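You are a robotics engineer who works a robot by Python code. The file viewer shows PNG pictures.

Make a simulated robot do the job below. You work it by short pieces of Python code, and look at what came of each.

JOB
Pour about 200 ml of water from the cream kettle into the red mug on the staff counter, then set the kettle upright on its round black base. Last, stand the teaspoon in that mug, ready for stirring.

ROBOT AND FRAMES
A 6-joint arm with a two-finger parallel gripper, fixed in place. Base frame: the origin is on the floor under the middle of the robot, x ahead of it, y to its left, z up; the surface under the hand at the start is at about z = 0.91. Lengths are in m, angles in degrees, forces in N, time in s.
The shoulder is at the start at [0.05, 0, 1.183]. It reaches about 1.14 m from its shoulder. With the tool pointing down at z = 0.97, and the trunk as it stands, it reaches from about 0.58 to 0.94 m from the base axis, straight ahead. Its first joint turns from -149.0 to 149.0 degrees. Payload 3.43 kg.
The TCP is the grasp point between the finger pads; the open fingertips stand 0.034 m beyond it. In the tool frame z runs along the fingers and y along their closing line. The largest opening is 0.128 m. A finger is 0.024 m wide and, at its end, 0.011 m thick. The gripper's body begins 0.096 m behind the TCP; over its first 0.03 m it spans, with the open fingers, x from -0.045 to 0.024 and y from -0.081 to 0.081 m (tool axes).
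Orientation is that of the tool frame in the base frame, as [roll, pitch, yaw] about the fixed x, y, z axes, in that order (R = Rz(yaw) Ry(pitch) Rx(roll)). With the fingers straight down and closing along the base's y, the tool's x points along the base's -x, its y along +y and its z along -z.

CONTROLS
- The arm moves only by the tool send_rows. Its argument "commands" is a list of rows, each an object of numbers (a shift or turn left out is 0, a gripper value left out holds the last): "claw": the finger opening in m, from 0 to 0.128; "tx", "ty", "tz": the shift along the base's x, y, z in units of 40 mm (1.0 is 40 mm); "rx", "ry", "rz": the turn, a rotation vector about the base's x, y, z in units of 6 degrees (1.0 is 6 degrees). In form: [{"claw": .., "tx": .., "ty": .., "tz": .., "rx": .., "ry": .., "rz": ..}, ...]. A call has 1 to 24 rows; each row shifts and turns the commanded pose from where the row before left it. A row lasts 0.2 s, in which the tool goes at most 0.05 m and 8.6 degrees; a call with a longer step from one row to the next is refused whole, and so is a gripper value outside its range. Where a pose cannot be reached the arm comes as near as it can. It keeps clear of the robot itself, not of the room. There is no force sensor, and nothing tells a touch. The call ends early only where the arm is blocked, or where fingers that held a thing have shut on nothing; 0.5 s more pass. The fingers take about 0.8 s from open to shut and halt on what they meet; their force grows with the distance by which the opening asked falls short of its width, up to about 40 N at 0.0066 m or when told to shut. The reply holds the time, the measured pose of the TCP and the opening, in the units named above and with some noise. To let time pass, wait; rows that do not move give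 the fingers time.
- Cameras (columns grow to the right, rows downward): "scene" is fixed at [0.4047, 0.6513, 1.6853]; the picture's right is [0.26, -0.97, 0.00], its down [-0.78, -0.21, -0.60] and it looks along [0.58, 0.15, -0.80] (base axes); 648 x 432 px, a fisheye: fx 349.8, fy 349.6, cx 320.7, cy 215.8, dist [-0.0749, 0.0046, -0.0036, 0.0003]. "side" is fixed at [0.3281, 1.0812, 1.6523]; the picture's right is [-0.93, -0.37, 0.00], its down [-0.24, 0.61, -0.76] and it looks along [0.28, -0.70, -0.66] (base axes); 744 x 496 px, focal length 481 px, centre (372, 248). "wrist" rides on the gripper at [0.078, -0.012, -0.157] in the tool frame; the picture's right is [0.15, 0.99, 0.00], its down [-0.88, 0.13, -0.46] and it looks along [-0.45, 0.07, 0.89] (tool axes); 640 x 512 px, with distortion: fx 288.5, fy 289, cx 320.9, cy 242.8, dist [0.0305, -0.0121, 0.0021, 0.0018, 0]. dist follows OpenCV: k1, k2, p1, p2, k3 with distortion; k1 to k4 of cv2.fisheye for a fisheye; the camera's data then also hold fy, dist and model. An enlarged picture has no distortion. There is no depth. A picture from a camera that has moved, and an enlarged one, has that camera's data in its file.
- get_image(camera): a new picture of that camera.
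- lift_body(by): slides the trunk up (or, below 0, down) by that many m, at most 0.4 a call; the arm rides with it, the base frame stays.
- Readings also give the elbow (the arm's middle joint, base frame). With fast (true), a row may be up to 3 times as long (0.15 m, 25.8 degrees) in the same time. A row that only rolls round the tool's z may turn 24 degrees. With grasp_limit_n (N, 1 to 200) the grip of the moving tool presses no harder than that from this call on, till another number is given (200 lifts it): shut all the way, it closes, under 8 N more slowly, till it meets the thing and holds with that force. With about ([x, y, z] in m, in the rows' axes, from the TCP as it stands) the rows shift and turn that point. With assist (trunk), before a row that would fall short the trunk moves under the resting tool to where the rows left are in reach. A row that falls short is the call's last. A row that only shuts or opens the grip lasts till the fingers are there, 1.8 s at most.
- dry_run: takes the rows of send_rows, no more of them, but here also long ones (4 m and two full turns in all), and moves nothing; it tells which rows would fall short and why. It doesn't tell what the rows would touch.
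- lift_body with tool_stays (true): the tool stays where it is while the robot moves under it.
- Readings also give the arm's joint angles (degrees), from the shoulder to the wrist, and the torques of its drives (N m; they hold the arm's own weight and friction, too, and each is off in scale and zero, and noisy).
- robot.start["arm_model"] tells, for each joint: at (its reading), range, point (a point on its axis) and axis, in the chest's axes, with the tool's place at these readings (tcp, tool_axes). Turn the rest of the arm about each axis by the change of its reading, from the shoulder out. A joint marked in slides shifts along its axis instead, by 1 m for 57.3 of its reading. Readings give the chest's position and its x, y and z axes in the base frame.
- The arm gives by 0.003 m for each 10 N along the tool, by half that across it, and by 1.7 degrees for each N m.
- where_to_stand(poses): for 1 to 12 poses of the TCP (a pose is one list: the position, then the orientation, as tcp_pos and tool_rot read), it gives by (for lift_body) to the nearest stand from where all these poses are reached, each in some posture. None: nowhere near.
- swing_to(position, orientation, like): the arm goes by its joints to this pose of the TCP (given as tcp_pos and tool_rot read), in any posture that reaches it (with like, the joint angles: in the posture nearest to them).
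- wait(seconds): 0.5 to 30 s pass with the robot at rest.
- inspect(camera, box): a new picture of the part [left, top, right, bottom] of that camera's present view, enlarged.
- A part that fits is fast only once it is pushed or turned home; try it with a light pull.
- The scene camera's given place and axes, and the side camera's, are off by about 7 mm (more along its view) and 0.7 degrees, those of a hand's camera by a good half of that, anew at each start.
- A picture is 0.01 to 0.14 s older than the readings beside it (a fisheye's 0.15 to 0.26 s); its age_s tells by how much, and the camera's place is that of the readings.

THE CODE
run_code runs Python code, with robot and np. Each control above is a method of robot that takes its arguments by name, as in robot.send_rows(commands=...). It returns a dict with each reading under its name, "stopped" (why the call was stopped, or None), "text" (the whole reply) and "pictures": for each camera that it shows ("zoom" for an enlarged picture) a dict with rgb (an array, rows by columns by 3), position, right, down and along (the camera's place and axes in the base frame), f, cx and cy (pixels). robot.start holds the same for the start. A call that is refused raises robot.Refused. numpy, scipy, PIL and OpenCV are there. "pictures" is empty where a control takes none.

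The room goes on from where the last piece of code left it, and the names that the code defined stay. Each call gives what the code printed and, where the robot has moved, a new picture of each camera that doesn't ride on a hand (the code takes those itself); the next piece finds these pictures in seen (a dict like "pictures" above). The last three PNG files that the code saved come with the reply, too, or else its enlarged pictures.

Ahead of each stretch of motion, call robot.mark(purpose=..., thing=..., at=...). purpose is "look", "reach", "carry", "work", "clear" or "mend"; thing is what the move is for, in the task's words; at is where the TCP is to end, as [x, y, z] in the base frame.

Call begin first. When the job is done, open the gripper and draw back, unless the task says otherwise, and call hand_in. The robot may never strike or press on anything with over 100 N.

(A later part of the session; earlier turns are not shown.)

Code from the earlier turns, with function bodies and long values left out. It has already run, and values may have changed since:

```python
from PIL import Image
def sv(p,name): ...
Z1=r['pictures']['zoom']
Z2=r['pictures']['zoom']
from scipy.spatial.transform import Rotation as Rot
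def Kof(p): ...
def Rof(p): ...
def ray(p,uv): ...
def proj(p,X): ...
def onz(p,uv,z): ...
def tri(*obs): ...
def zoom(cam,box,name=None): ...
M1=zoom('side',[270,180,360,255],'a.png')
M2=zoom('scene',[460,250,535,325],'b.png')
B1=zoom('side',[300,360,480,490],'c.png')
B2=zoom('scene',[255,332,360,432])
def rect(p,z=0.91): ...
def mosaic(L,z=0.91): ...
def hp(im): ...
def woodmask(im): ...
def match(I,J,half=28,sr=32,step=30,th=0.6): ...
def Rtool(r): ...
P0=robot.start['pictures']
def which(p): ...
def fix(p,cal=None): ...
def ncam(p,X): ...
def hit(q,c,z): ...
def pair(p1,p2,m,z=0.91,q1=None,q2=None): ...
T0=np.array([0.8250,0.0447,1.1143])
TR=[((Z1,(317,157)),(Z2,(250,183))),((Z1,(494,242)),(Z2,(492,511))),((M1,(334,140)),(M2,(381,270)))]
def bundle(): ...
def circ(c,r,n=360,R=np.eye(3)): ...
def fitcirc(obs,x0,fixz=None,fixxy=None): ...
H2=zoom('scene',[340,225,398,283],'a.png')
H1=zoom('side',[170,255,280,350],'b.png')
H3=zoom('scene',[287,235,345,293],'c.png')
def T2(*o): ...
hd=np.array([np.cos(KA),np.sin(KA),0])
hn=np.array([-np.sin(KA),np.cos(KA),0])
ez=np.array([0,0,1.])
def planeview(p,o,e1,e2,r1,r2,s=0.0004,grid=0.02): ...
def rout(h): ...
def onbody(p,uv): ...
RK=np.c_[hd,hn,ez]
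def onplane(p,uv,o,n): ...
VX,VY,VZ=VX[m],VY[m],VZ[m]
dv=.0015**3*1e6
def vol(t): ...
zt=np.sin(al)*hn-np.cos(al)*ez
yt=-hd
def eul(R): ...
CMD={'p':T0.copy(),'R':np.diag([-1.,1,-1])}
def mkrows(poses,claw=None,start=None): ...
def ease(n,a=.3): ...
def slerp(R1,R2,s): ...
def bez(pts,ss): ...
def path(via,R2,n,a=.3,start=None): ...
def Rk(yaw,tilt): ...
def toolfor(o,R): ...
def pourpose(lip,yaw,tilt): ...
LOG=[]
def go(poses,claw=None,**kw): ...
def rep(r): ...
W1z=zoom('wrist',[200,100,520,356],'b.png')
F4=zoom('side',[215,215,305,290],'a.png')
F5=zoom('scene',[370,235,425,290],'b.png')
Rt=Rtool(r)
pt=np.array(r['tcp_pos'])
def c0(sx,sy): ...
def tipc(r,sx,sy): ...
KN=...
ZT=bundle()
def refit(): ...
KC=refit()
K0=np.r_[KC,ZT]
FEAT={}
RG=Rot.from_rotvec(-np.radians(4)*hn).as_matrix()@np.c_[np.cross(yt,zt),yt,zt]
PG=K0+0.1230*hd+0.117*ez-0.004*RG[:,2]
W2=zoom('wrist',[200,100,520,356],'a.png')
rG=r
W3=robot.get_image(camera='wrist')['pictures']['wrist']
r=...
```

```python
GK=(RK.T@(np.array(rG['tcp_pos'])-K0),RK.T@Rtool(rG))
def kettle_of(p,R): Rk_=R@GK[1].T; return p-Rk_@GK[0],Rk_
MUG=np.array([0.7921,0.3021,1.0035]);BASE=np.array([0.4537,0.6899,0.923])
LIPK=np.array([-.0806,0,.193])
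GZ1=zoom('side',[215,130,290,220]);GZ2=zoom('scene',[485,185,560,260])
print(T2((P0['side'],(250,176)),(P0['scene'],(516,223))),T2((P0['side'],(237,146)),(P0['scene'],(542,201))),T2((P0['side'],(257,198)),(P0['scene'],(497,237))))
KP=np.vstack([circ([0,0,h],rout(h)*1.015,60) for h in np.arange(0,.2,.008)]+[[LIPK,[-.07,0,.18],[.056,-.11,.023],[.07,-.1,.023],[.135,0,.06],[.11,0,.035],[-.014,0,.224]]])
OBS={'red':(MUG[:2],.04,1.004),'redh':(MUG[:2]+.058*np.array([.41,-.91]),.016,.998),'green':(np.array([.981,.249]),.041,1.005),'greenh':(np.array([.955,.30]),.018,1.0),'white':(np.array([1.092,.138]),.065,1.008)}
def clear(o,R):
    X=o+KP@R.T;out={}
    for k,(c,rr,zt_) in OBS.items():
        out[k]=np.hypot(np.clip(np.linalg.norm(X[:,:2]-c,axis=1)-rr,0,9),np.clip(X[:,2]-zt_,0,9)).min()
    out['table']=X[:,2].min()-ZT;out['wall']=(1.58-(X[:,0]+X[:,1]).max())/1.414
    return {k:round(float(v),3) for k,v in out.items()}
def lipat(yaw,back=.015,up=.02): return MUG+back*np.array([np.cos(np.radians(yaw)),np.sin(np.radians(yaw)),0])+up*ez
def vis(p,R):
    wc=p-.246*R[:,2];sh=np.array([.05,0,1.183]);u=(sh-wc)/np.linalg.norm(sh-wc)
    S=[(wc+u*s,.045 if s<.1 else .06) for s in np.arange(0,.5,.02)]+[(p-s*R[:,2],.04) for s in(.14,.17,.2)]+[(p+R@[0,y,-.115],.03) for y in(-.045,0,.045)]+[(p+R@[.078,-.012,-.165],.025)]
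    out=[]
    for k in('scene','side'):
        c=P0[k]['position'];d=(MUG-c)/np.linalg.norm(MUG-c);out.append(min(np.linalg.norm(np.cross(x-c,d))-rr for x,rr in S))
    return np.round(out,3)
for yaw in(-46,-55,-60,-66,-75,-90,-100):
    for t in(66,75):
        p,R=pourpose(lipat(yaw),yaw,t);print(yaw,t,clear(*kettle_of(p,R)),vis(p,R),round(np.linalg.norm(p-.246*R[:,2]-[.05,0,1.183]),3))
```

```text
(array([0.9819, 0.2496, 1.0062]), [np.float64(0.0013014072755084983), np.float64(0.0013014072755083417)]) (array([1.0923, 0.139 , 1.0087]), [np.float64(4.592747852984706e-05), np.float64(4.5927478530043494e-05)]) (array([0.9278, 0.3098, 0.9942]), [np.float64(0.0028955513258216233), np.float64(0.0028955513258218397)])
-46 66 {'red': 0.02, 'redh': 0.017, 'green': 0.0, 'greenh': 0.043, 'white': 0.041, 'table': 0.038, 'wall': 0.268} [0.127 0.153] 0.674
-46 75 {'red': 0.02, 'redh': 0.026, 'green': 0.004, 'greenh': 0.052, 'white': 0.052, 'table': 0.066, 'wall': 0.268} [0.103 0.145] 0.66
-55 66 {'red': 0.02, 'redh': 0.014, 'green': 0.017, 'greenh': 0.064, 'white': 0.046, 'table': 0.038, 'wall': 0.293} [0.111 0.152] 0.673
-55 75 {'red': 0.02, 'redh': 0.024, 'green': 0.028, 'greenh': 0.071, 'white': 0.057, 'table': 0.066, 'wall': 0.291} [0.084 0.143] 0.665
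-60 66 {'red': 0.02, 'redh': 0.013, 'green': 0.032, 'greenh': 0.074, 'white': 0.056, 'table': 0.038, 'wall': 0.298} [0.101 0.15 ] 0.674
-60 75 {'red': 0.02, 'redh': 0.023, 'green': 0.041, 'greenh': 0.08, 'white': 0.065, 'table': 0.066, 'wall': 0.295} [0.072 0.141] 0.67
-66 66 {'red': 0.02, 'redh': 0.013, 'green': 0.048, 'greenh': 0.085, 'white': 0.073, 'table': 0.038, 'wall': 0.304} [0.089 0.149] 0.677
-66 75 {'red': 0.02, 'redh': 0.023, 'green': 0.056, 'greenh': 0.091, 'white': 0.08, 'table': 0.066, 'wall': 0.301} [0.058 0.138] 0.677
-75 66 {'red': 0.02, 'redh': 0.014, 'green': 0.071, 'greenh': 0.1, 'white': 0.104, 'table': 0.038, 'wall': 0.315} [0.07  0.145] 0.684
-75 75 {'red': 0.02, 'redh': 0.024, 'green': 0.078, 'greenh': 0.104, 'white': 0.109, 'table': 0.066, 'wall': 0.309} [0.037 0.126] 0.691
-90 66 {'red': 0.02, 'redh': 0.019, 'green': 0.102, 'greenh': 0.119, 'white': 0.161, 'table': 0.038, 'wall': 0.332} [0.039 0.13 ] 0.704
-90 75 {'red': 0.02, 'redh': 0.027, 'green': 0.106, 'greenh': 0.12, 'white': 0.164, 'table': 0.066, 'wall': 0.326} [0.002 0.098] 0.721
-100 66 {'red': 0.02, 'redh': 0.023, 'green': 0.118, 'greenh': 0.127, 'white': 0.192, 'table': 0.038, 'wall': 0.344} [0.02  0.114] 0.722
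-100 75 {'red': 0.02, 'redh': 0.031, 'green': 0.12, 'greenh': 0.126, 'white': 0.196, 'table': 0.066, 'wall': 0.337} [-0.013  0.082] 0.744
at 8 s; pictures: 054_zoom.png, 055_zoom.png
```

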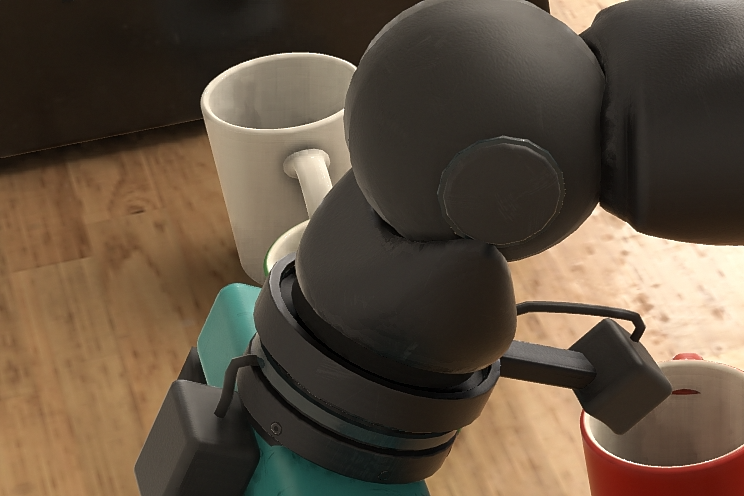

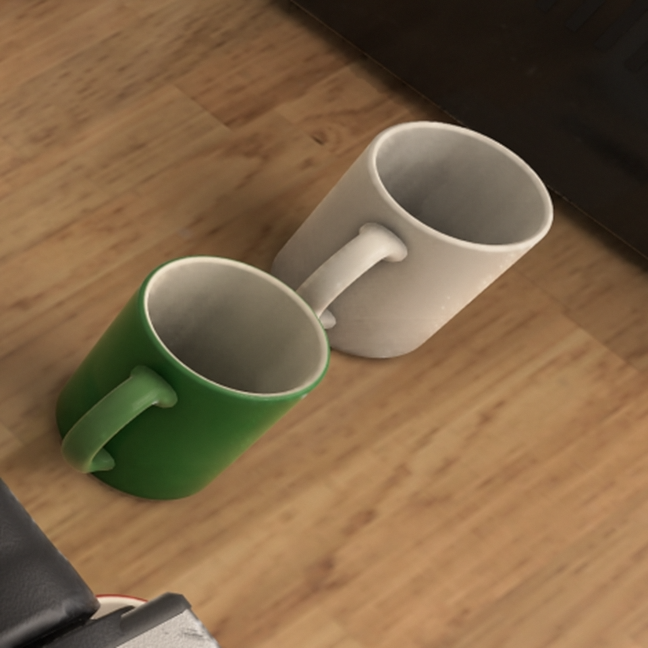

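```python
YP=-63.
o,Rk0=kettle_of(CMD['p'],CMD['R']);L0=o+Rk0@LIPK;print(L0)
def sm(x): x=np.clip(x,0,1);return x*x*(3-2*x)
n=24;ss=ease(n,.33);tt=(np.arange(n)+1)/n
Le=lipat(YP,.017,.052)
LP=bez([L0,L0+[.02,-.14,.13],Le+[-.005,.0,.24],Le],ss)
poses=[]
for i in range(n):
    R=slerp(Rk0,Rk(YP,0),sm(tt[i]/.8))@Rk(0,57*sm((tt[i]-.33)/.67))
    poses.append(toolfor(LP[i]-R@LIPK,R))
rows=mkrows(poses)
for ps,rw in zip(poses,rows): print(ps[0],round(40*np.linalg.norm([rw['tx'],rw['ty'],rw['tz']])),round(6*np.linalg.norm([rw['rx'],rw['ry'],rw['rz']]),1),clear(*kettle_of(*ps)))
print(robot.dry_run(commands=rows)['text'])
```

```text
[0.6597 0.7626 1.145 ]
[0.8005 0.6133 1.0751] 1 0.1 {'red': 0.258, 'redh': 0.34, 'green': 0.355, 'greenh': 0.321, 'white': 0.482, 'table': 0.044, 'wall': 0.034}
[0.8001 0.608  1.0789] 6 0.4 {'red': 0.254, 'redh': 0.336, 'green': 0.351, 'greenh': 0.317, 'white': 0.477, 'table': 0.048, 'wall': 0.037}
[0.8    0.5975 1.0866] 13 0.6 {'red': 0.246, 'redh': 0.326, 'green': 0.342, 'greenh': 0.308, 'white': 0.469, 'table': 0.055, 'wall': 0.043}
[0.8006 0.5808 1.0977] 20 0.8 {'red': 0.231, 'redh': 0.311, 'green': 0.327, 'greenh': 0.294, 'white': 0.455, 'table': 0.067, 'wall': 0.053}
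[0.8023 0.5578 1.1112] 27 1.0 {'red': 0.212, 'redh': 0.29, 'green': 0.308, 'greenh': 0.275, 'white': 0.436, 'table': 0.08, 'wall': 0.066}
[0.8053 0.5289 1.1255] 32 1.1 {'red': 0.187, 'redh': 0.264, 'green': 0.285, 'greenh': 0.253, 'white': 0.412, 'table': 0.095, 'wall': 0.082}
[0.8095 0.4955 1.1391] 36 1.2 {'red': 0.161, 'redh': 0.236, 'green': 0.258, 'greenh': 0.228, 'white': 0.385, 'table': 0.108, 'wall': 0.1}
[0.8147 0.4593 1.1507] 38 1.3 {'red': 0.134, 'redh': 0.207, 'green': 0.232, 'greenh': 0.203, 'white': 0.357, 'table': 0.12, 'wall': 0.119}
[0.8209 0.4216 1.1621] 40 1.5 {'red': 0.109, 'redh': 0.18, 'green': 0.206, 'greenh': 0.181, 'white': 0.328, 'table': 0.129, 'wall': 0.139}
[0.8282 0.3824 1.1748] 42 2.3 {'red': 0.077, 'redh': 0.151, 'green': 0.184, 'greenh': 0.165, 'white': 0.3, 'table': 0.135, 'wall': 0.16}
[0.8362 0.3424 1.1883] 43 3.1 {'red': 0.06, 'redh': 0.116, 'green': 0.166, 'greenh': 0.142, 'white': 0.273, 'table': 0.139, 'wall': 0.181}
[0.8446 0.3024 1.2017] 43 3.9 {'red': 0.064, 'redh': 0.09, 'green': 0.136, 'greenh': 0.116, 'white': 0.252, 'table': 0.141, 'wall': 0.203}
[0.8529 0.2634 1.2141] 42 4.5 {'red': 0.063, 'redh': 0.084, 'green': 0.111, 'greenh': 0.099, 'white': 0.222, 'table': 0.14, 'wall': 0.225}
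[0.8608 0.2263 1.2244] 39 4.9 {'red': 0.044, 'redh': 0.086, 'green': 0.094, 'greenh': 0.087, 'white': 0.19, 'table': 0.137, 'wall': 0.247}
[0.8682 0.1923 1.231 ] 35 5.2 {'red': 0.035, 'redh': 0.06, 'green': 0.078, 'greenh': 0.075, 'white': 0.162, 'table': 0.13, 'wall': 0.267}
[0.8746 0.1629 1.2326] 30 5.3 {'red': 0.025, 'redh': 0.031, 'green': 0.06, 'greenh': 0.067, 'white': 0.137, 'table': 0.12, 'wall': 0.282}
[0.8796 0.1397 1.228 ] 24 5.3 {'red': 0.043, 'redh': 0.019, 'green': 0.044, 'greenh': 0.072, 'white': 0.114, 'table': 0.105, 'wall': 0.293}
[0.8825 0.1252 1.2185] 18 5.1 {'red': 0.06, 'redh': 0.035, 'green': 0.038, 'greenh': 0.085, 'white': 0.094, 'table': 0.088, 'wall': 0.301}
[0.8834 0.1194 1.2073] 13 4.8 {'red': 0.064, 'redh': 0.041, 'green': 0.042, 'greenh': 0.091, 'white': 0.079, 'table': 0.071, 'wall': 0.305}
[0.8825 0.1201 1.1973] 10 4.3 {'red': 0.061, 'redh': 0.039, 'green': 0.043, 'greenh': 0.091, 'white': 0.071, 'table': 0.057, 'wall': 0.306}
[0.8805 0.1241 1.1905] 8 3.6 {'red': 0.055, 'redh': 0.035, 'green': 0.043, 'greenh': 0.09, 'white': 0.066, 'table': 0.047, 'wall': 0.306}
[0.8783 0.1286 1.1872] 6 2.8 {'red': 0.049, 'redh': 0.031, 'green': 0.042, 'greenh': 0.088, 'white': 0.064, 'table': 0.043, 'wall': 0.306}
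[0.8767 0.1321 1.1869] 4 1.8 {'red': 0.047, 'redh': 0.029, 'green': 0.042, 'greenh': 0.087, 'white': 0.064, 'table': 0.042, 'wall': 0.305}
[0.8761 0.1334 1.1877] 2 0.6 {'red': 0.047, 'redh': 0.029, 'green': 0.043, 'greenh': 0.087, 'white': 0.064, 'table': 0.043, 'wall': 0.305}
every row is in reach
at 8 s; pictures: scene, side
```

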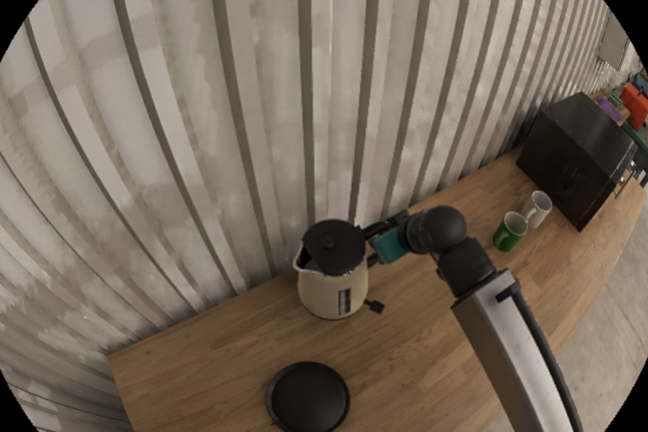

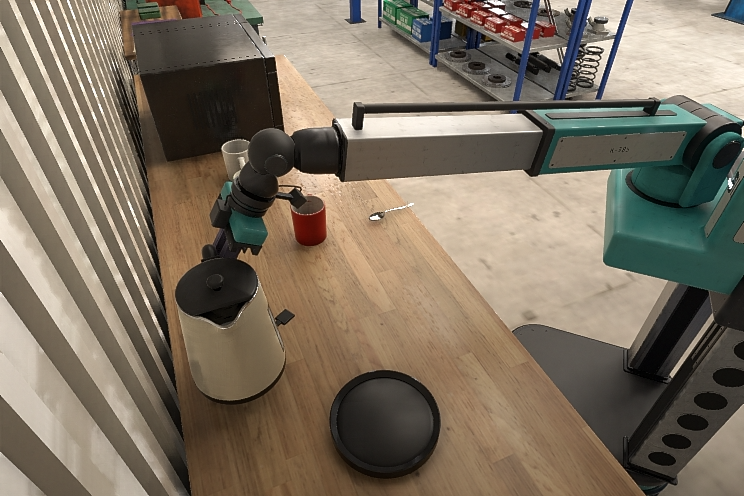

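```python
Le=lipat(YP,.017,.06)
LP=bez([L0,L0+[.02,-.14,.13],Le+[.005,-.02,.265],Le],ease(n,.3))
poses=[]
for i in range(n):
    R=slerp(Rk0,Rk(YP,0),sm(tt[i]/.8))@Rk(0,57*sm((tt[i]-.33)/.67))
    poses.append(toolfor(LP[i]-R@LIPK,R))
rows=mkrows(poses)
cl=[min(clear(*kettle_of(*ps)).values()) for ps in poses];st=[40*np.linalg.norm([rw['tx'],rw['ty'],rw['tz']]) for rw in rows]
print(cl,np.round(st));d=robot.dry_run(commands=rows)['text'];print(d)
if min(cl)>0.03 and max(st)<49 and 'every row' in d:
    robot.mark(purpose='carry',thing='cream kettle',at=[float(v) for v in poses[-1][0]])
    r=go(poses)
    W5=robot.get_image(camera='wrist')['pictures']['wrist'];sv(W5,'a.png')
    Q1=zoom('side',[240,130,380,250],'b.png');Q2=zoom('scene',[475,225,565,315],'c.png')
    o,R=kettle_of(np.array(r['tcp_pos']),Rtool(r))
    for k in('sp','c1','c2','knob'): X=o+R@FEAT[k];print(k,X,proj(fix(Q1),X),proj(fix(Q2),X))
```

```text
[0.034, 0.037, 0.044, 0.055, 0.069, 0.086, 0.104, 0.123, 0.106, 0.079, 0.07, 0.076, 0.075, 0.059, 0.054, 0.045, 0.04, 0.049, 0.049, 0.048, 0.043, 0.038, 0.036, 0.036] [ 2.  7. 15. 22. 29. 34. 37. 38. 40. 42. 43. 43. 42. 40. 36. 30. 24. 18. 15. 13. 11.  8.  5.  2.]
every row is in reach
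stopped None t 13.7 tcp [0.8769, 0.1324, 1.1947] [-116.4, 14.3, -125.7] grip 0.0231
 err [ 0.0008 -0.001  -0.001 ] [ 0.2443  0.5568 -0.033 ] 
 q [-20.7, 100.0, 0.0, 9.4, -52.6, -59.7, -14.0] tau [-1.37, 30.24, 0.29, 6.4, -2.56, 2.01, 0.36] chest [0.0006, -0.0001, 1.1829]
sp [0.801  0.2874 1.0639] [351.7129 200.9031] [256.4297 285.4084]
c1 [0.843  0.2895 1.0966] [274.9278 135.1222] [276.9852 176.0011]
c2 [0.7703 0.2528 1.0975] [427.0083 127.2861] [388.6663 330.6198]
knob [0.8056 0.2747 1.1351] [343.1942  71.4893] [372.2892 210.2419]
at 14 s; pictures: scene, side, a.png, b.png, c.png
```

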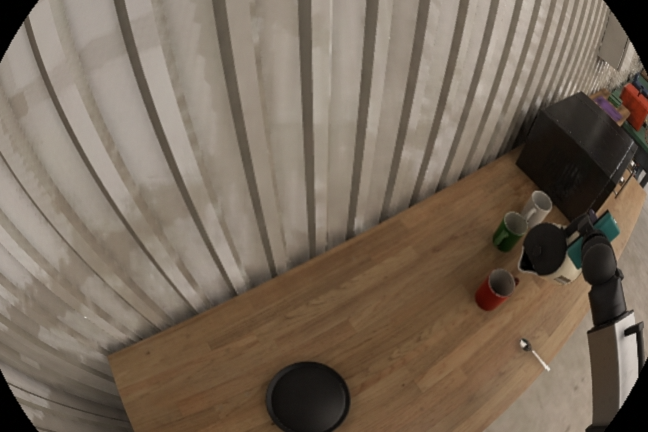

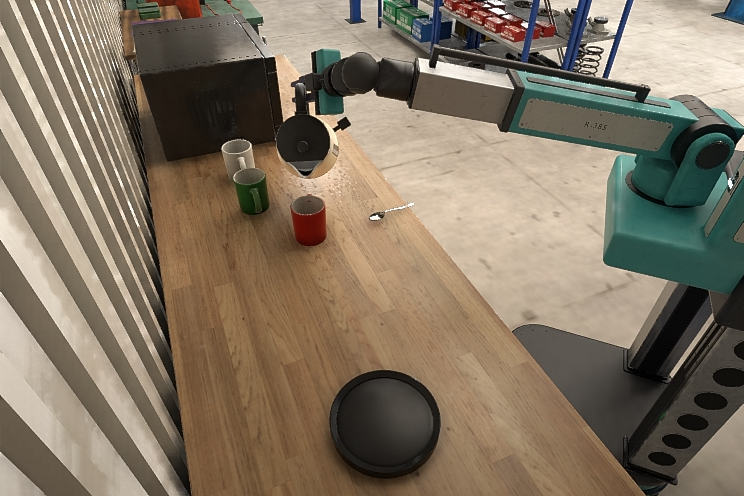

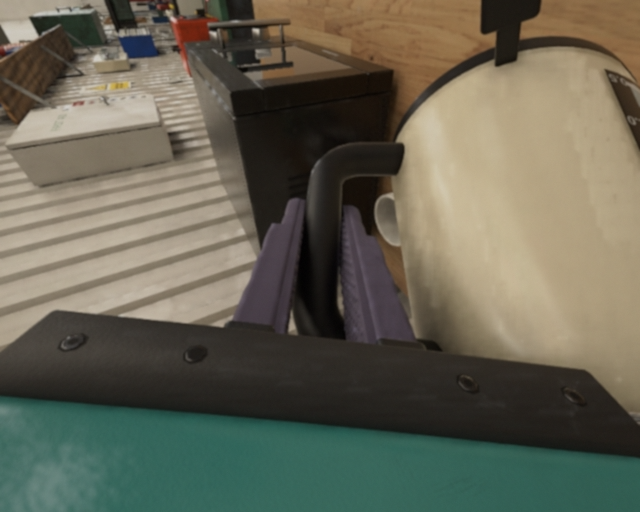

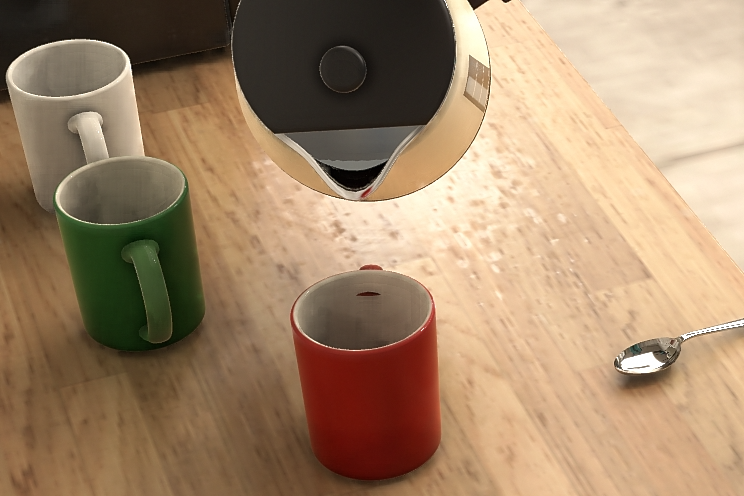

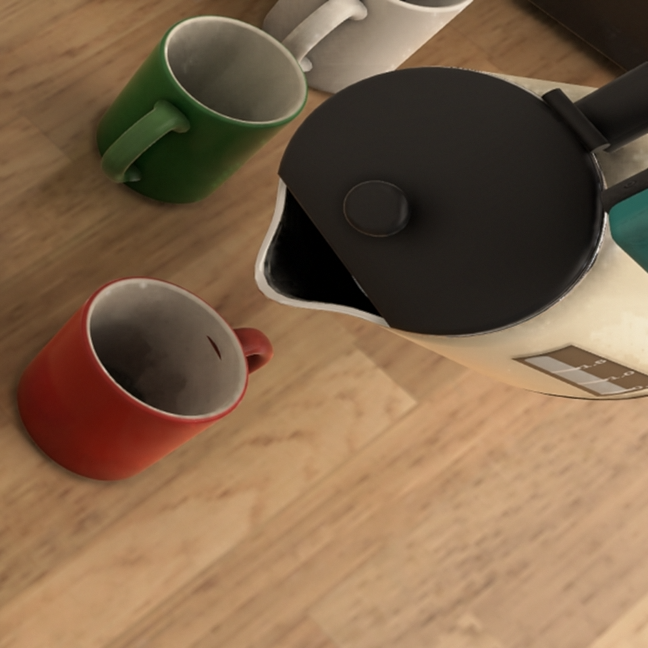

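```python
wl=fitcirc([(H3,[(237,402),(255,377),(280,353),(305,337)]),(H1,[(350,453),(380,438),(410,427),(440,420)])],[0,0,.95,.07],fixxy=KC);print(wl,wl[0][2]-ZT)
Q3=zoom('side',[280,150,335,187],'a.png')
o,R=kettle_of(np.array(r['tcp_pos']),Rtool(r))
def rout2(h): return 1.015*rout(h/1.015)
for uv in[(352,170),(325,163),(380,163)]:
    q=fix(Q1);d=ray(q,uv);t=np.linspace(1,1.4,4001);X=q['position']+np.outer(t,d);Y=(X-o)@R
    ins=(Y[:,2]<.175)&(np.hypot(Y[:,0],Y[:,1])>rout2(Y[:,2])-.003);i=ins.argmax();print(X[i],Y[i])
    zz=(np.c_[VX,VY,VZ]*1.015)@R[2]+o[2];print('vol',(zz<X[i,2]).sum()*dv*1.045)
print(np.degrees(np.arccos(R[2,2])))
```

```text
(array([ 0.    , -4.7629,  0.9435,  0.0745]), np.float64(0.00032815274900298286)) 0.034643926501037425
[0.812  0.2655 1.0682] [-0.0635  0.0016  0.175 ]
vol 1139.7096562499999
[0.8261 0.2698 1.0719] [-0.059   0.016   0.1749]
vol 1227.440671875
[0.7989 0.257  1.0709] [-0.0605 -0.014   0.175 ]
vol 1202.65732125
56.530483122975646
at 14 s; pictures: a.png
```

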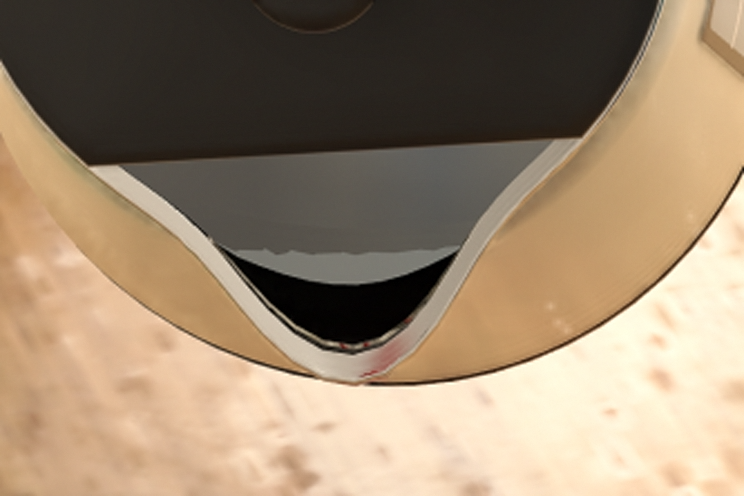

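```python
n=14;poses=[]
for i in range(n):
    t=(i+1)/n
    tilt=57+13.5*np.interp(t,np.arange(1,15)/14,np.cumsum([.5,1.3,1.7,1.7,1.5,1.3,1.1,.9,.8,.7,.6,.6,.5,.3])/13.5)
    s=sm(t/.6)
    poses.append(pourpose(lipat(YP,.017-.004*s,.06-.038*s),YP,tilt))
print([min(clear(*kettle_of(*ps)).values()) for ps in poses])
robot.mark(purpose='work',thing='cream kettle: pour water into the red mug',at=[float(v) for v in pourpose(lipat(YP,.013,.02),YP,75)[0]])
r=go(poses);TILT=70.5
def look():
    a=zoom('side',[270,170,350,240],'a.png');b=zoom('scene',[482,255,528,301],'b.png');return a,b
Qa,Qb=look()
o,R=kettle_of(np.array(r['tcp_pos']),Rtool(r));print(np.degrees(np.arccos(R[2,2])),o+R@LIPK-MUG)
```

```text
[0.035, 0.034, 0.031, 0.028, 0.024, 0.02, 0.017, 0.016, 0.016, 0.017, 0.018, 0.019, 0.019, 0.02]
stopped None t 17.6 tcp [0.8583, 0.168, 1.1933] [-103.9, 8.0, -123.3] grip 0.0231
 err [ 0.0002 -0.0007 -0.0007] [ 0.1614  0.1114 -0.1114] 
 q [-25.9, 95.9, 0.0, 8.8, -70.5, -60.2, -6.9] tau [-0.81, 30.78, 0.37, 3.53, -3.47, 1.18, 0.13] chest [0.0001, -0.0007, 1.1833]
70.30566904409356 [ 0.006  -0.0117  0.0217]
at 18 s; pictures: scene, side, a.png, b.png
```

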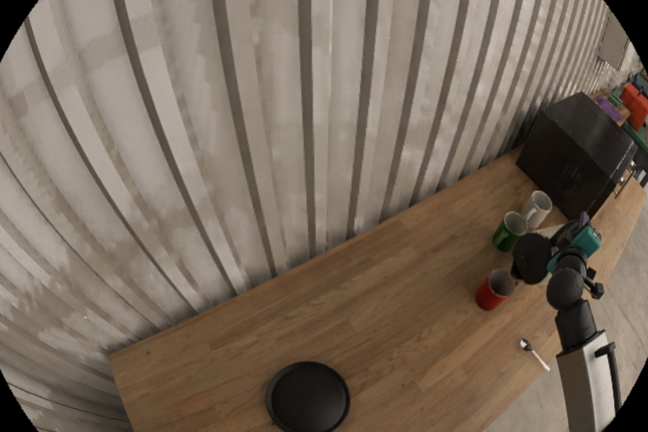

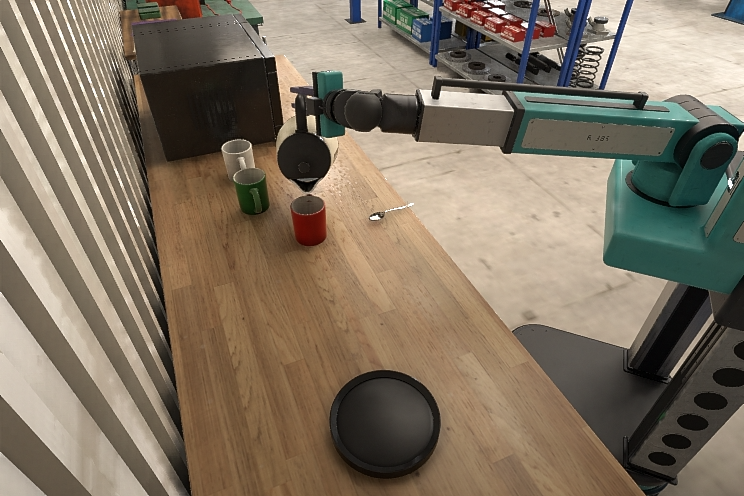

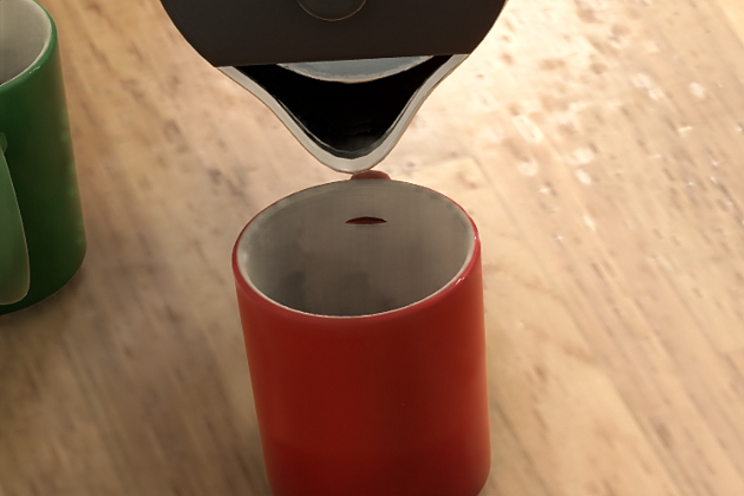

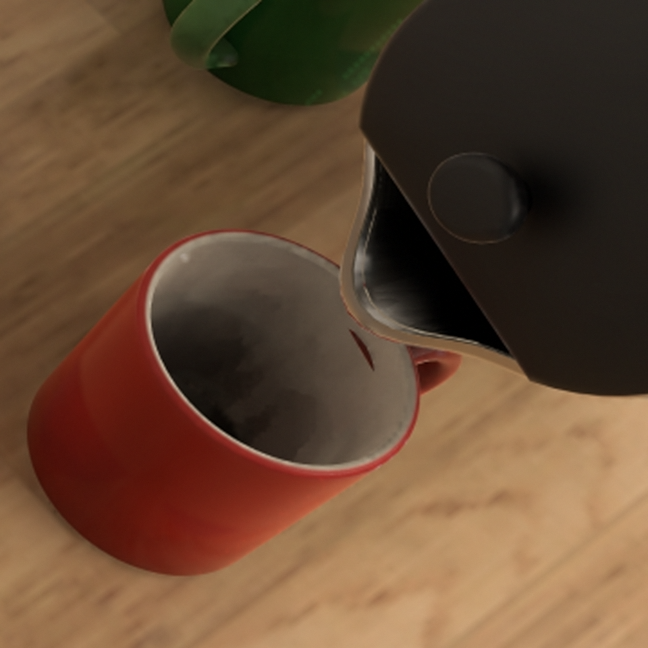

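```python
q=fix(Qa)
zz=(np.c_[VX,VY,VZ]*1.015)@R[2]+o[2]
print('lip z',(o+R@LIPK)[2])
for z in np.arange(1.018,1.04,.002):
    Y=(onz(q,[(352,83),(280,66),(310,77),(400,73),(432,57)],z)-o)@R
    print(round(z,3),Y[:,2],np.hypot(Y[:,0],Y[:,1])-rout2(Y[:,2]),round((zz<z).sum()*dv*1.045))
```

```text
lip z 1.0252253183120865
1.018 [0.1322 0.1203 0.1276 0.1276 0.1191] [-0.     -0.0005 -0.0004 -0.0005 -0.0011] 292
1.02 [0.1357 0.1239 0.1312 0.1312 0.1227] [-0.0005 -0.0009 -0.0008 -0.0009 -0.0014] 319
1.022 [0.1393 0.1276 0.1348 0.1348 0.1263] [-0.0009 -0.0014 -0.0013 -0.0012 -0.0017] 348
1.024 [0.1429 0.1312 0.1384 0.1384 0.13  ] [-0.0013 -0.0019 -0.0018 -0.0016 -0.002 ] 378
1.026 [0.1465 0.1348 0.142  0.142  0.1336] [-0.0017 -0.0023 -0.0022 -0.0019 -0.0022] 409
1.028 [0.1501 0.1384 0.1456 0.1456 0.1372] [-0.0021 -0.0028 -0.0027 -0.0023 -0.0025] 441
1.03 [0.1537 0.1421 0.1492 0.1492 0.1408] [-0.0026 -0.0032 -0.0031 -0.0026 -0.0028] 475
1.032 [0.1573 0.1457 0.1528 0.1528 0.1445] [-0.003  -0.0037 -0.0035 -0.003  -0.0031] 510
1.034 [0.1609 0.1493 0.1564 0.1564 0.1481] [-0.0034 -0.0041 -0.004  -0.0033 -0.0033] 547
1.036 [0.1644 0.1529 0.16   0.16   0.1517] [-0.0038 -0.0046 -0.0044 -0.0036 -0.0036] 586
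1.038 [0.168  0.1566 0.1636 0.1636 0.1554] [-0.0043 -0.005  -0.0049 -0.004  -0.0038] 626
1.04 [0.1716 0.1602 0.1672 0.1672 0.159 ] [-0.0048 -0.0055 -0.0054 -0.0043 -0.0041] 668
at 18 s; pictures: none, as the robot has not moved
```

```python
def tiltto(t2,n,back=.013,up=.022,hold=0):
    global TILT,r
    poses=[pourpose(lipat(YP,back,up),YP,TILT+(t2-TILT)*(i+1)/n) for i in range(n)]
    poses+=[poses[-1]]*hold
    r=go(poses);TILT=t2
    o,R=kettle_of(np.array(r['tcp_pos']),Rtool(r));print(np.degrees(np.arccos(R[2,2])),o+R@LIPK-MUG)
tiltto(74,6)
Qa,Qb=look()
```

```text
stopped None t 19.7 tcp [0.8533, 0.1773, 1.2014] [-101.0, 6.2, -123.1] grip 0.0231
 err [ 0.     -0.0008 -0.0006] [ 0.2036  0.2669 -0.2754] 
 q [-27.1, 95.7, 0.0, 8.8, -74.2, -61.0, -6.5] tau [-1.17, 30.4, 0.38, 3.71, -3.6, 0.99, 0.14] chest [0.0002, -0.0006, 1.1833]
73.69783065536507 [ 0.0056 -0.0115  0.022 ]
at 21 s; pictures: scene, side, a.png, b.png
```

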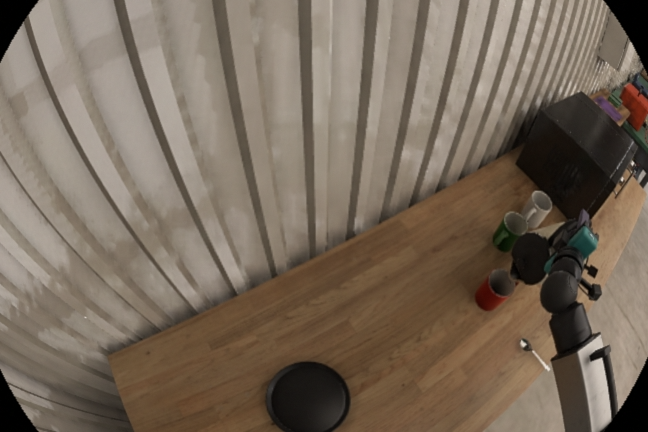

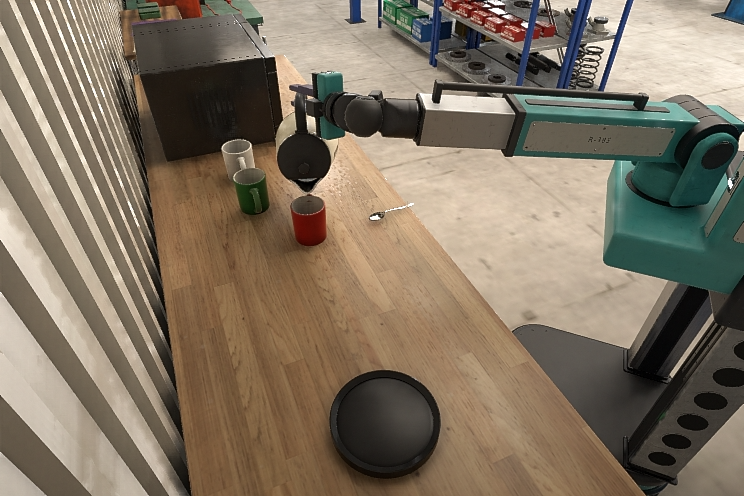

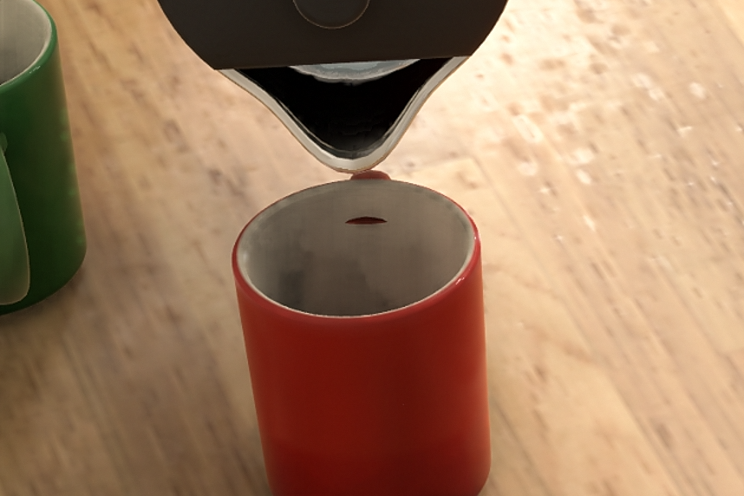

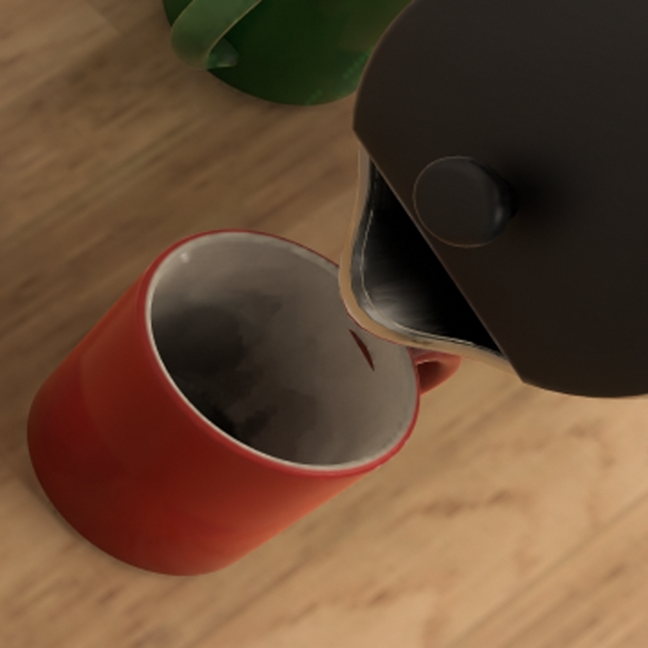

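```python
def br(p,name,g=.5): Image.fromarray((255*(p['rgb']/255.)**g).astype(np.uint8)).save(name)
rr=robot.inspect(camera='scene',box=[482,255,528,301]);print(rr['text']);br(rr['pictures']['zoom'],'a.png')
p=zoom('side',[280,165,340,205]);br(p,'b.png')
p=zoom('scene',[460,230,580,350]);br(p,'c.png',.8)
o,R=kettle_of(np.array(r['tcp_pos']),Rtool(r))
q=fix(Qa);zz=(np.c_[VX,VY,VZ]*1.015)@R[2]+o[2]
print('lip z',(o+R@LIPK)[2])
for z in np.arange(1.024,1.046,.002):
    Y=(onz(q,[(352,83),(291,66),(418,60)],z)-o)@R
    print(round(z,3),Y[:,2],np.hypot(Y[:,0],Y[:,1]),np.hypot(Y[:,0],Y[:,1])-rout2(Y[:,2]),round((zz<z).sum()*dv*1.045))
```

```text
6.91 times; it has an f, cx and cy of its own
lip z 1.025545667292695
1.024 [0.1416 0.13   0.1297] [0.0672 0.0673 0.0671] [0.0017 0.0006 0.0003] 256
1.026 [0.1451 0.1336 0.1333] [0.0661 0.0663 0.0662] [ 0.0011 -0.0001 -0.0002] 283
1.028 [0.1486 0.1371 0.1368] [0.0651 0.0652 0.0652] [ 0.0005 -0.0008 -0.0008] 311
1.03 [0.1522 0.1407 0.1404] [0.064  0.0641 0.0643] [-0.0002 -0.0014 -0.0013] 340
1.032 [0.1557 0.1443 0.144 ] [0.063  0.063  0.0634] [-0.0008 -0.0021 -0.0018] 371
1.034 [0.1592 0.1478 0.1475] [0.0619 0.0619 0.0624] [-0.0014 -0.0028 -0.0023] 404
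1.036 [0.1628 0.1514 0.1511] [0.0609 0.0609 0.0615] [-0.0021 -0.0034 -0.0028] 438
1.038 [0.1663 0.155  0.1547] [0.0598 0.0598 0.0606] [-0.0027 -0.0041 -0.0033] 474
1.04 [0.1698 0.1585 0.1583] [0.0588 0.0587 0.0597] [-0.0035 -0.0047 -0.0038] 513
1.042 [0.1734 0.1621 0.1618] [0.0577 0.0576 0.0588] [-0.0042 -0.0054 -0.0042] 552
1.044 [0.1769 0.1657 0.1654] [0.0567 0.0565 0.0579] [-0.0049 -0.0061 -0.0047] 594
1.046 [0.1804 0.1692 0.169 ] [0.0556 0.0555 0.057 ] [-0.0056 -0.0068 -0.0053] 636
at 21 s; pictures: a.png, b.png, c.png
```

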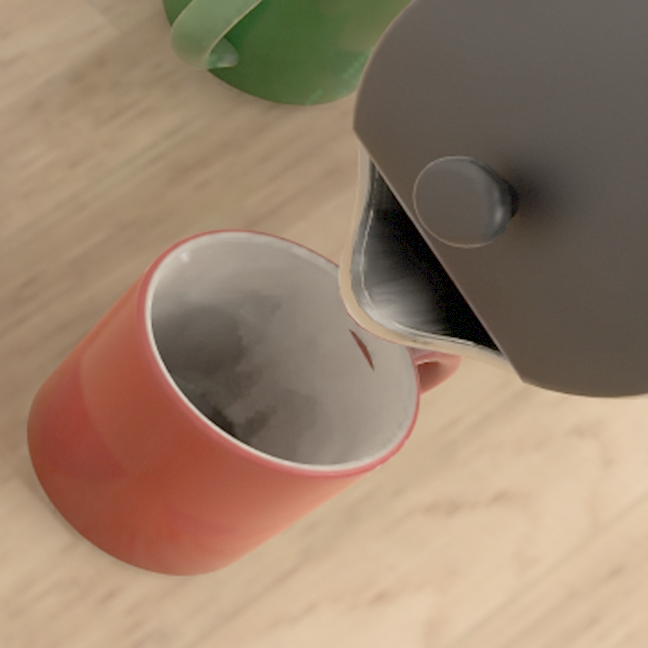

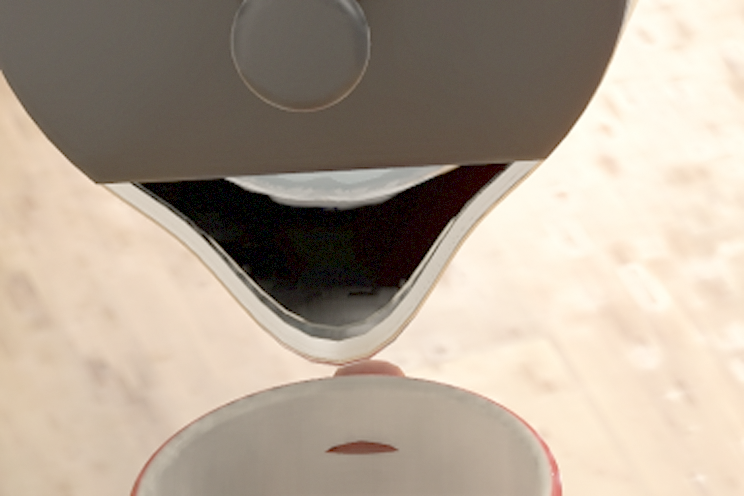

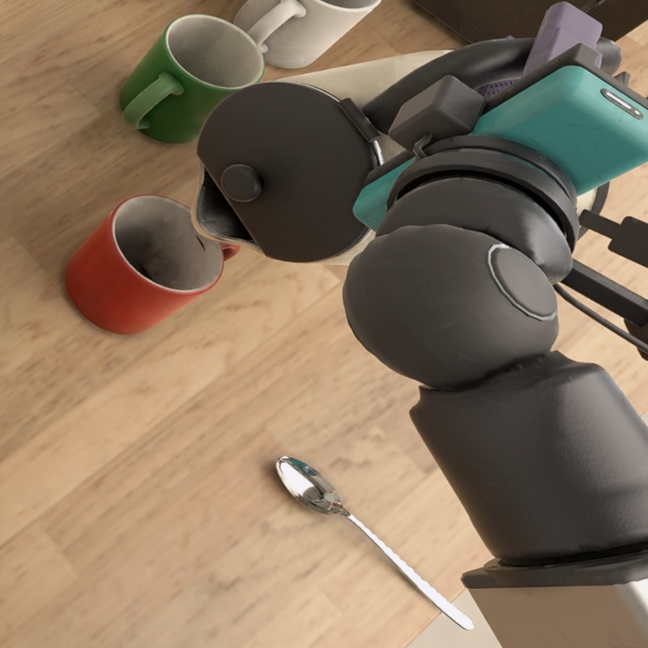

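```python
tiltto(76.5,4,back=.012,up=.02)
Qa,Qb=look();br(Qb,'b.png',.7)
```

```text
stopped None t 22.2 tcp [0.85, 0.1868, 1.2066] [-98.8, 4.8, -122.9] grip 0.0231
 err [0.0007 0.0009 0.0013] [ 0.0699  0.3163 -0.2953] 
 q [-28.0, 95.1, 0.0, 8.8, -77.2, -61.5, -5.7] tau [-0.87, 30.34, 0.41, 2.88, -3.78, 0.98, 0.15] chest [0.0002, -0.0006, 1.1833]
76.29492049249694 [ 0.0057 -0.0093  0.0217]
at 24 s; pictures: scene, side, a.png, b.png
```

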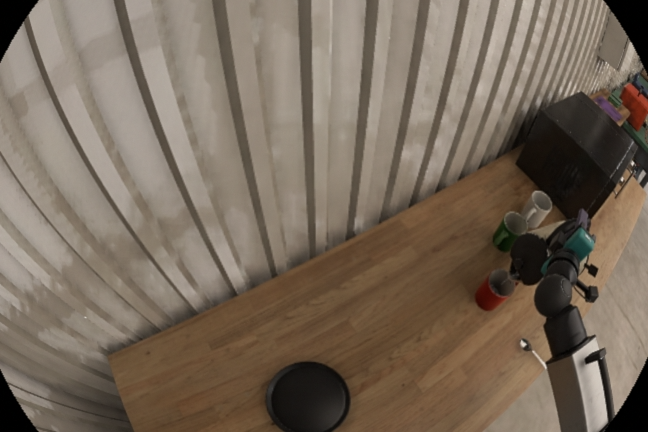

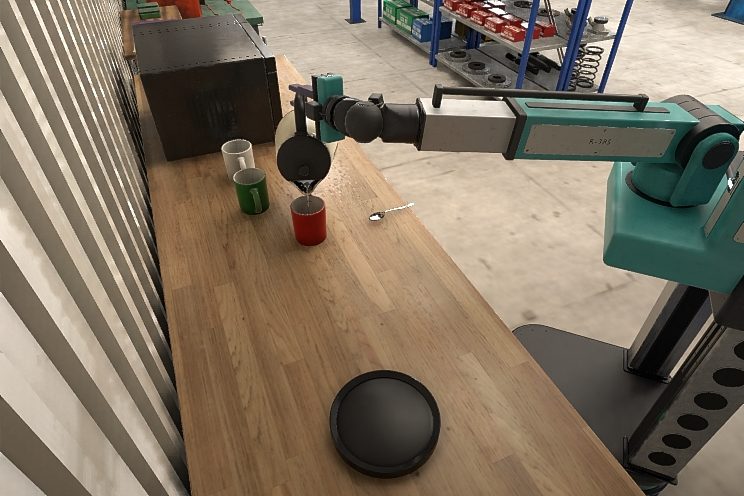

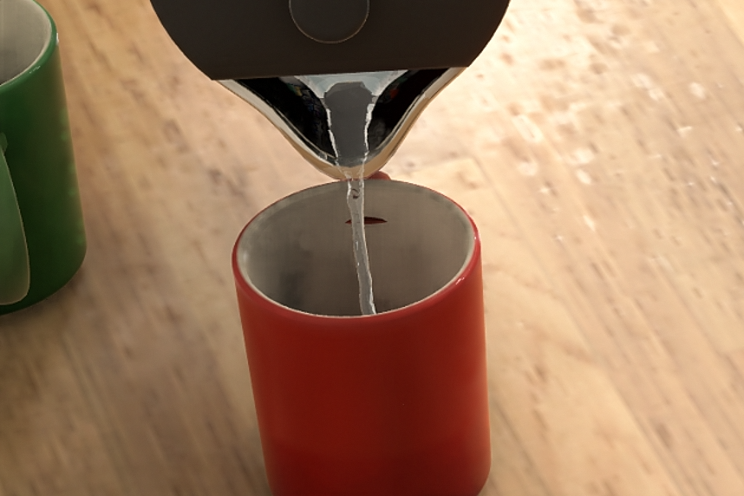

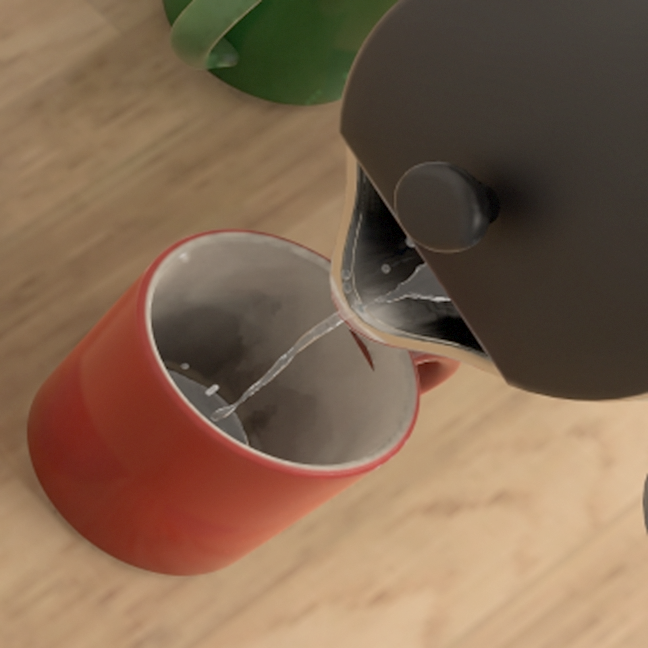

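```python
MC=np.array([0.7923,0.3018])
def lvl(p,uvs):
    for z in np.arange(0.91,1.0,.001):
        rr=np.linalg.norm(np.atleast_2d(onz(fix(p),uvs,z))[:,:2]-MC,axis=1)
        if .031<rr.mean()<.038: print(round(z,3),rr)
lvl(Qb,[(175,371),(205,387),(228,407),(246,437)])
def vol2(t):
    t=np.radians(t);th=max(-.0605*np.sin(t)+.165*np.cos(t),-.0607*np.sin(t)+.168*np.cos(t));return ((VX*np.sin(t)+VZ*np.cos(t))*1.015<th).sum()*dv*1.045
print([(t,round(vol2(t))) for t in range(72,90)])
Qc=zoom('scene',[482,255,528,301]);br(Qc,'a.png',.7)
```

```text
0.912 [0.0377 0.0385 0.0386 0.0369]
0.913 [0.037  0.0378 0.0379 0.0363]
0.914 [0.0363 0.037  0.0371 0.0356]
0.915 [0.0357 0.0363 0.0364 0.0349]
0.916 [0.035  0.0356 0.0357 0.0342]
0.917 [0.0343 0.0349 0.0349 0.0336]
0.918 [0.0337 0.0342 0.0342 0.0329]
0.919 [0.033  0.0334 0.0335 0.0322]
0.92 [0.0324 0.0327 0.0328 0.0315]
0.921 [0.0317 0.032  0.032  0.0309]
[(72, 521), (73, 489), (74, 458), (75, 428), (76, 398), (77, 369), (78, 341), (79, 314), (80, 287), (81, 261), (82, 236), (83, 212), (84, 188), (85, 166), (86, 145), (87, 125), (88, 106), (89, 88)]
at 28 s; pictures: a.png
```

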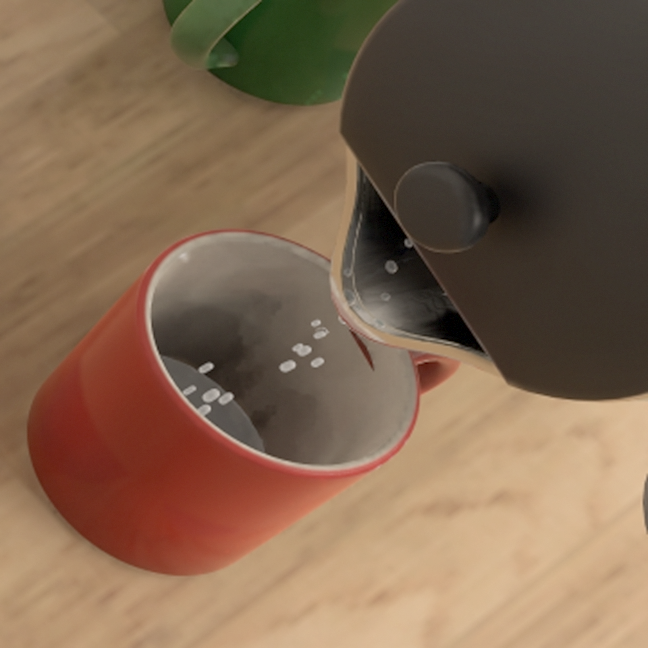

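```python
tiltto(81,9,back=.012,up=.018,hold=5)
Qa,Qb=look();br(Qb,'b.png',.7)
```

```text
stopped None t 34.3 tcp [0.8431, 0.1985, 1.2119] [-94.6, 2.6, -122.3] grip 0.0231
 err [ 0.0005 -0.0005 -0.0001] [-0.0266  0.0031  0.023 ] 
 q [-29.4, 94.2, 0.0, 8.7, -82.5, -62.0, -4.6] tau [-1.01, 29.12, 0.44, 2.49, -3.88, 0.68, 0.08] chest [0.0001, -0.0007, 1.1833]
81.02225071061898 [ 0.0059 -0.0113  0.0179]
at 36 s; pictures: scene, side, a.png, b.png
```

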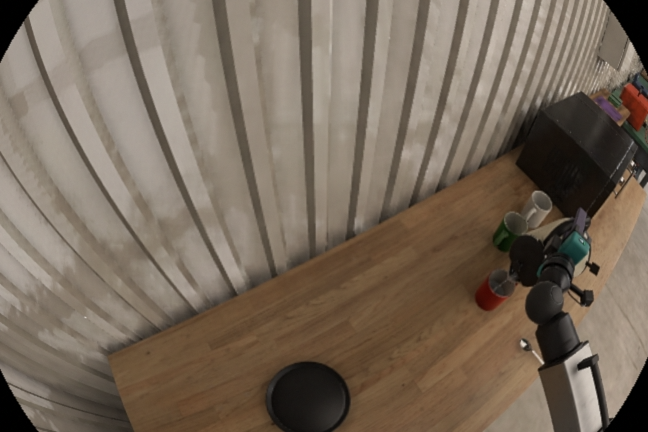

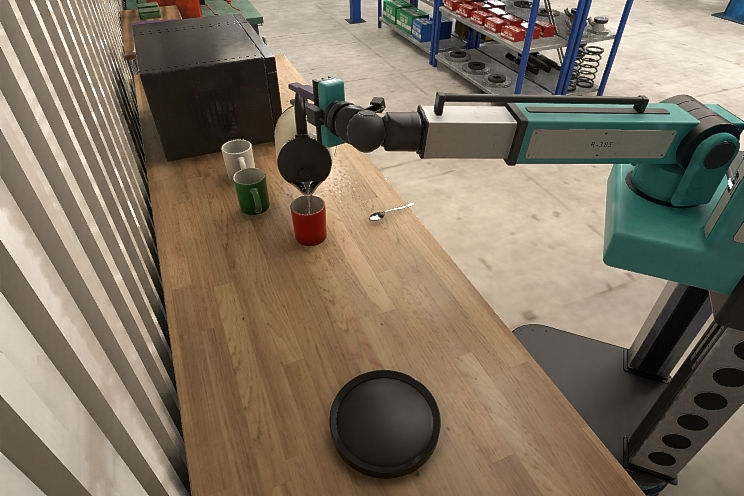

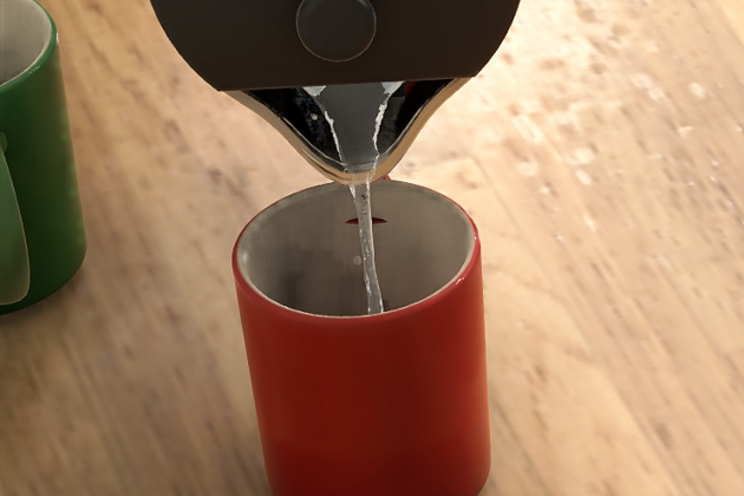

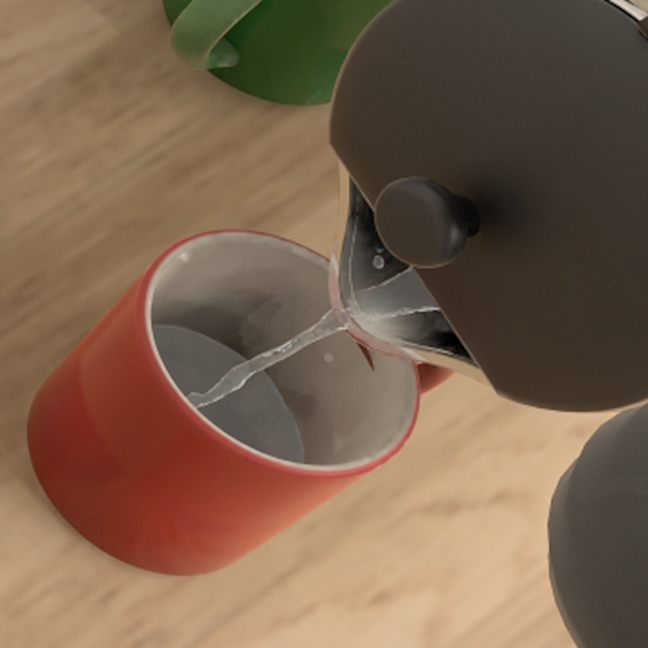

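```python
Qb1=Qb
Qa,Qb=look();br(Qb,'b.png',.7)
lvl(Qc,[(166,356),(200,370),(240,406),(264,445)]);print()
lvl(Qb1,[(158,325),(200,334),(240,355),(283,400),(303,450)])
print(fitcirc([(Qb1,[(152,310),(165,263),(210,236),(170,375),(230,438),(310,465),(380,450),(412,400)])],[.79,.3,1.003,.036],fixz=1.003))
```

```text
0.919 [0.0373 0.0381 0.0373 0.0368]
0.92 [0.0367 0.0374 0.0366 0.0362]
0.921 [0.0361 0.0367 0.0358 0.0355]
0.922 [0.0354 0.036  0.0351 0.0349]
0.923 [0.0348 0.0353 0.0344 0.0342]
0.924 [0.0342 0.0346 0.0337 0.0336]
0.925 [0.0336 0.0339 0.0329 0.033 ]
0.926 [0.033  0.0332 0.0322 0.0324]
0.927 [0.0324 0.0325 0.0315 0.0318]
0.928 [0.0318 0.0318 0.0308 0.0312]

0.938 [0.0373 0.038  0.0384 0.0381 0.0375]
0.939 [0.0368 0.0373 0.0377 0.0374 0.0369]
0.94 [0.0363 0.0366 0.0369 0.0366 0.0364]
0.941 [0.0358 0.036  0.0362 0.0359 0.0358]
0.942 [0.0353 0.0353 0.0354 0.0352 0.0353]
0.943 [0.0348 0.0347 0.0347 0.0345 0.0348]
0.944 [0.0344 0.034  0.0339 0.0338 0.0342]
0.945 [0.0339 0.0334 0.0332 0.0331 0.0337]
0.946 [0.0335 0.0327 0.0325 0.0324 0.0332]
0.947 [0.033  0.0321 0.0317 0.0317 0.0327]
0.948 [0.0326 0.0314 0.031  0.031  0.0323]
0.949 [0.0322 0.0308 0.0302 0.0303 0.0318]
(array([0.7934, 0.3013, 1.003 , 0.0373]), np.float64(0.0006582280283802464))
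at 41 s; pictures: a.png, b.png
```

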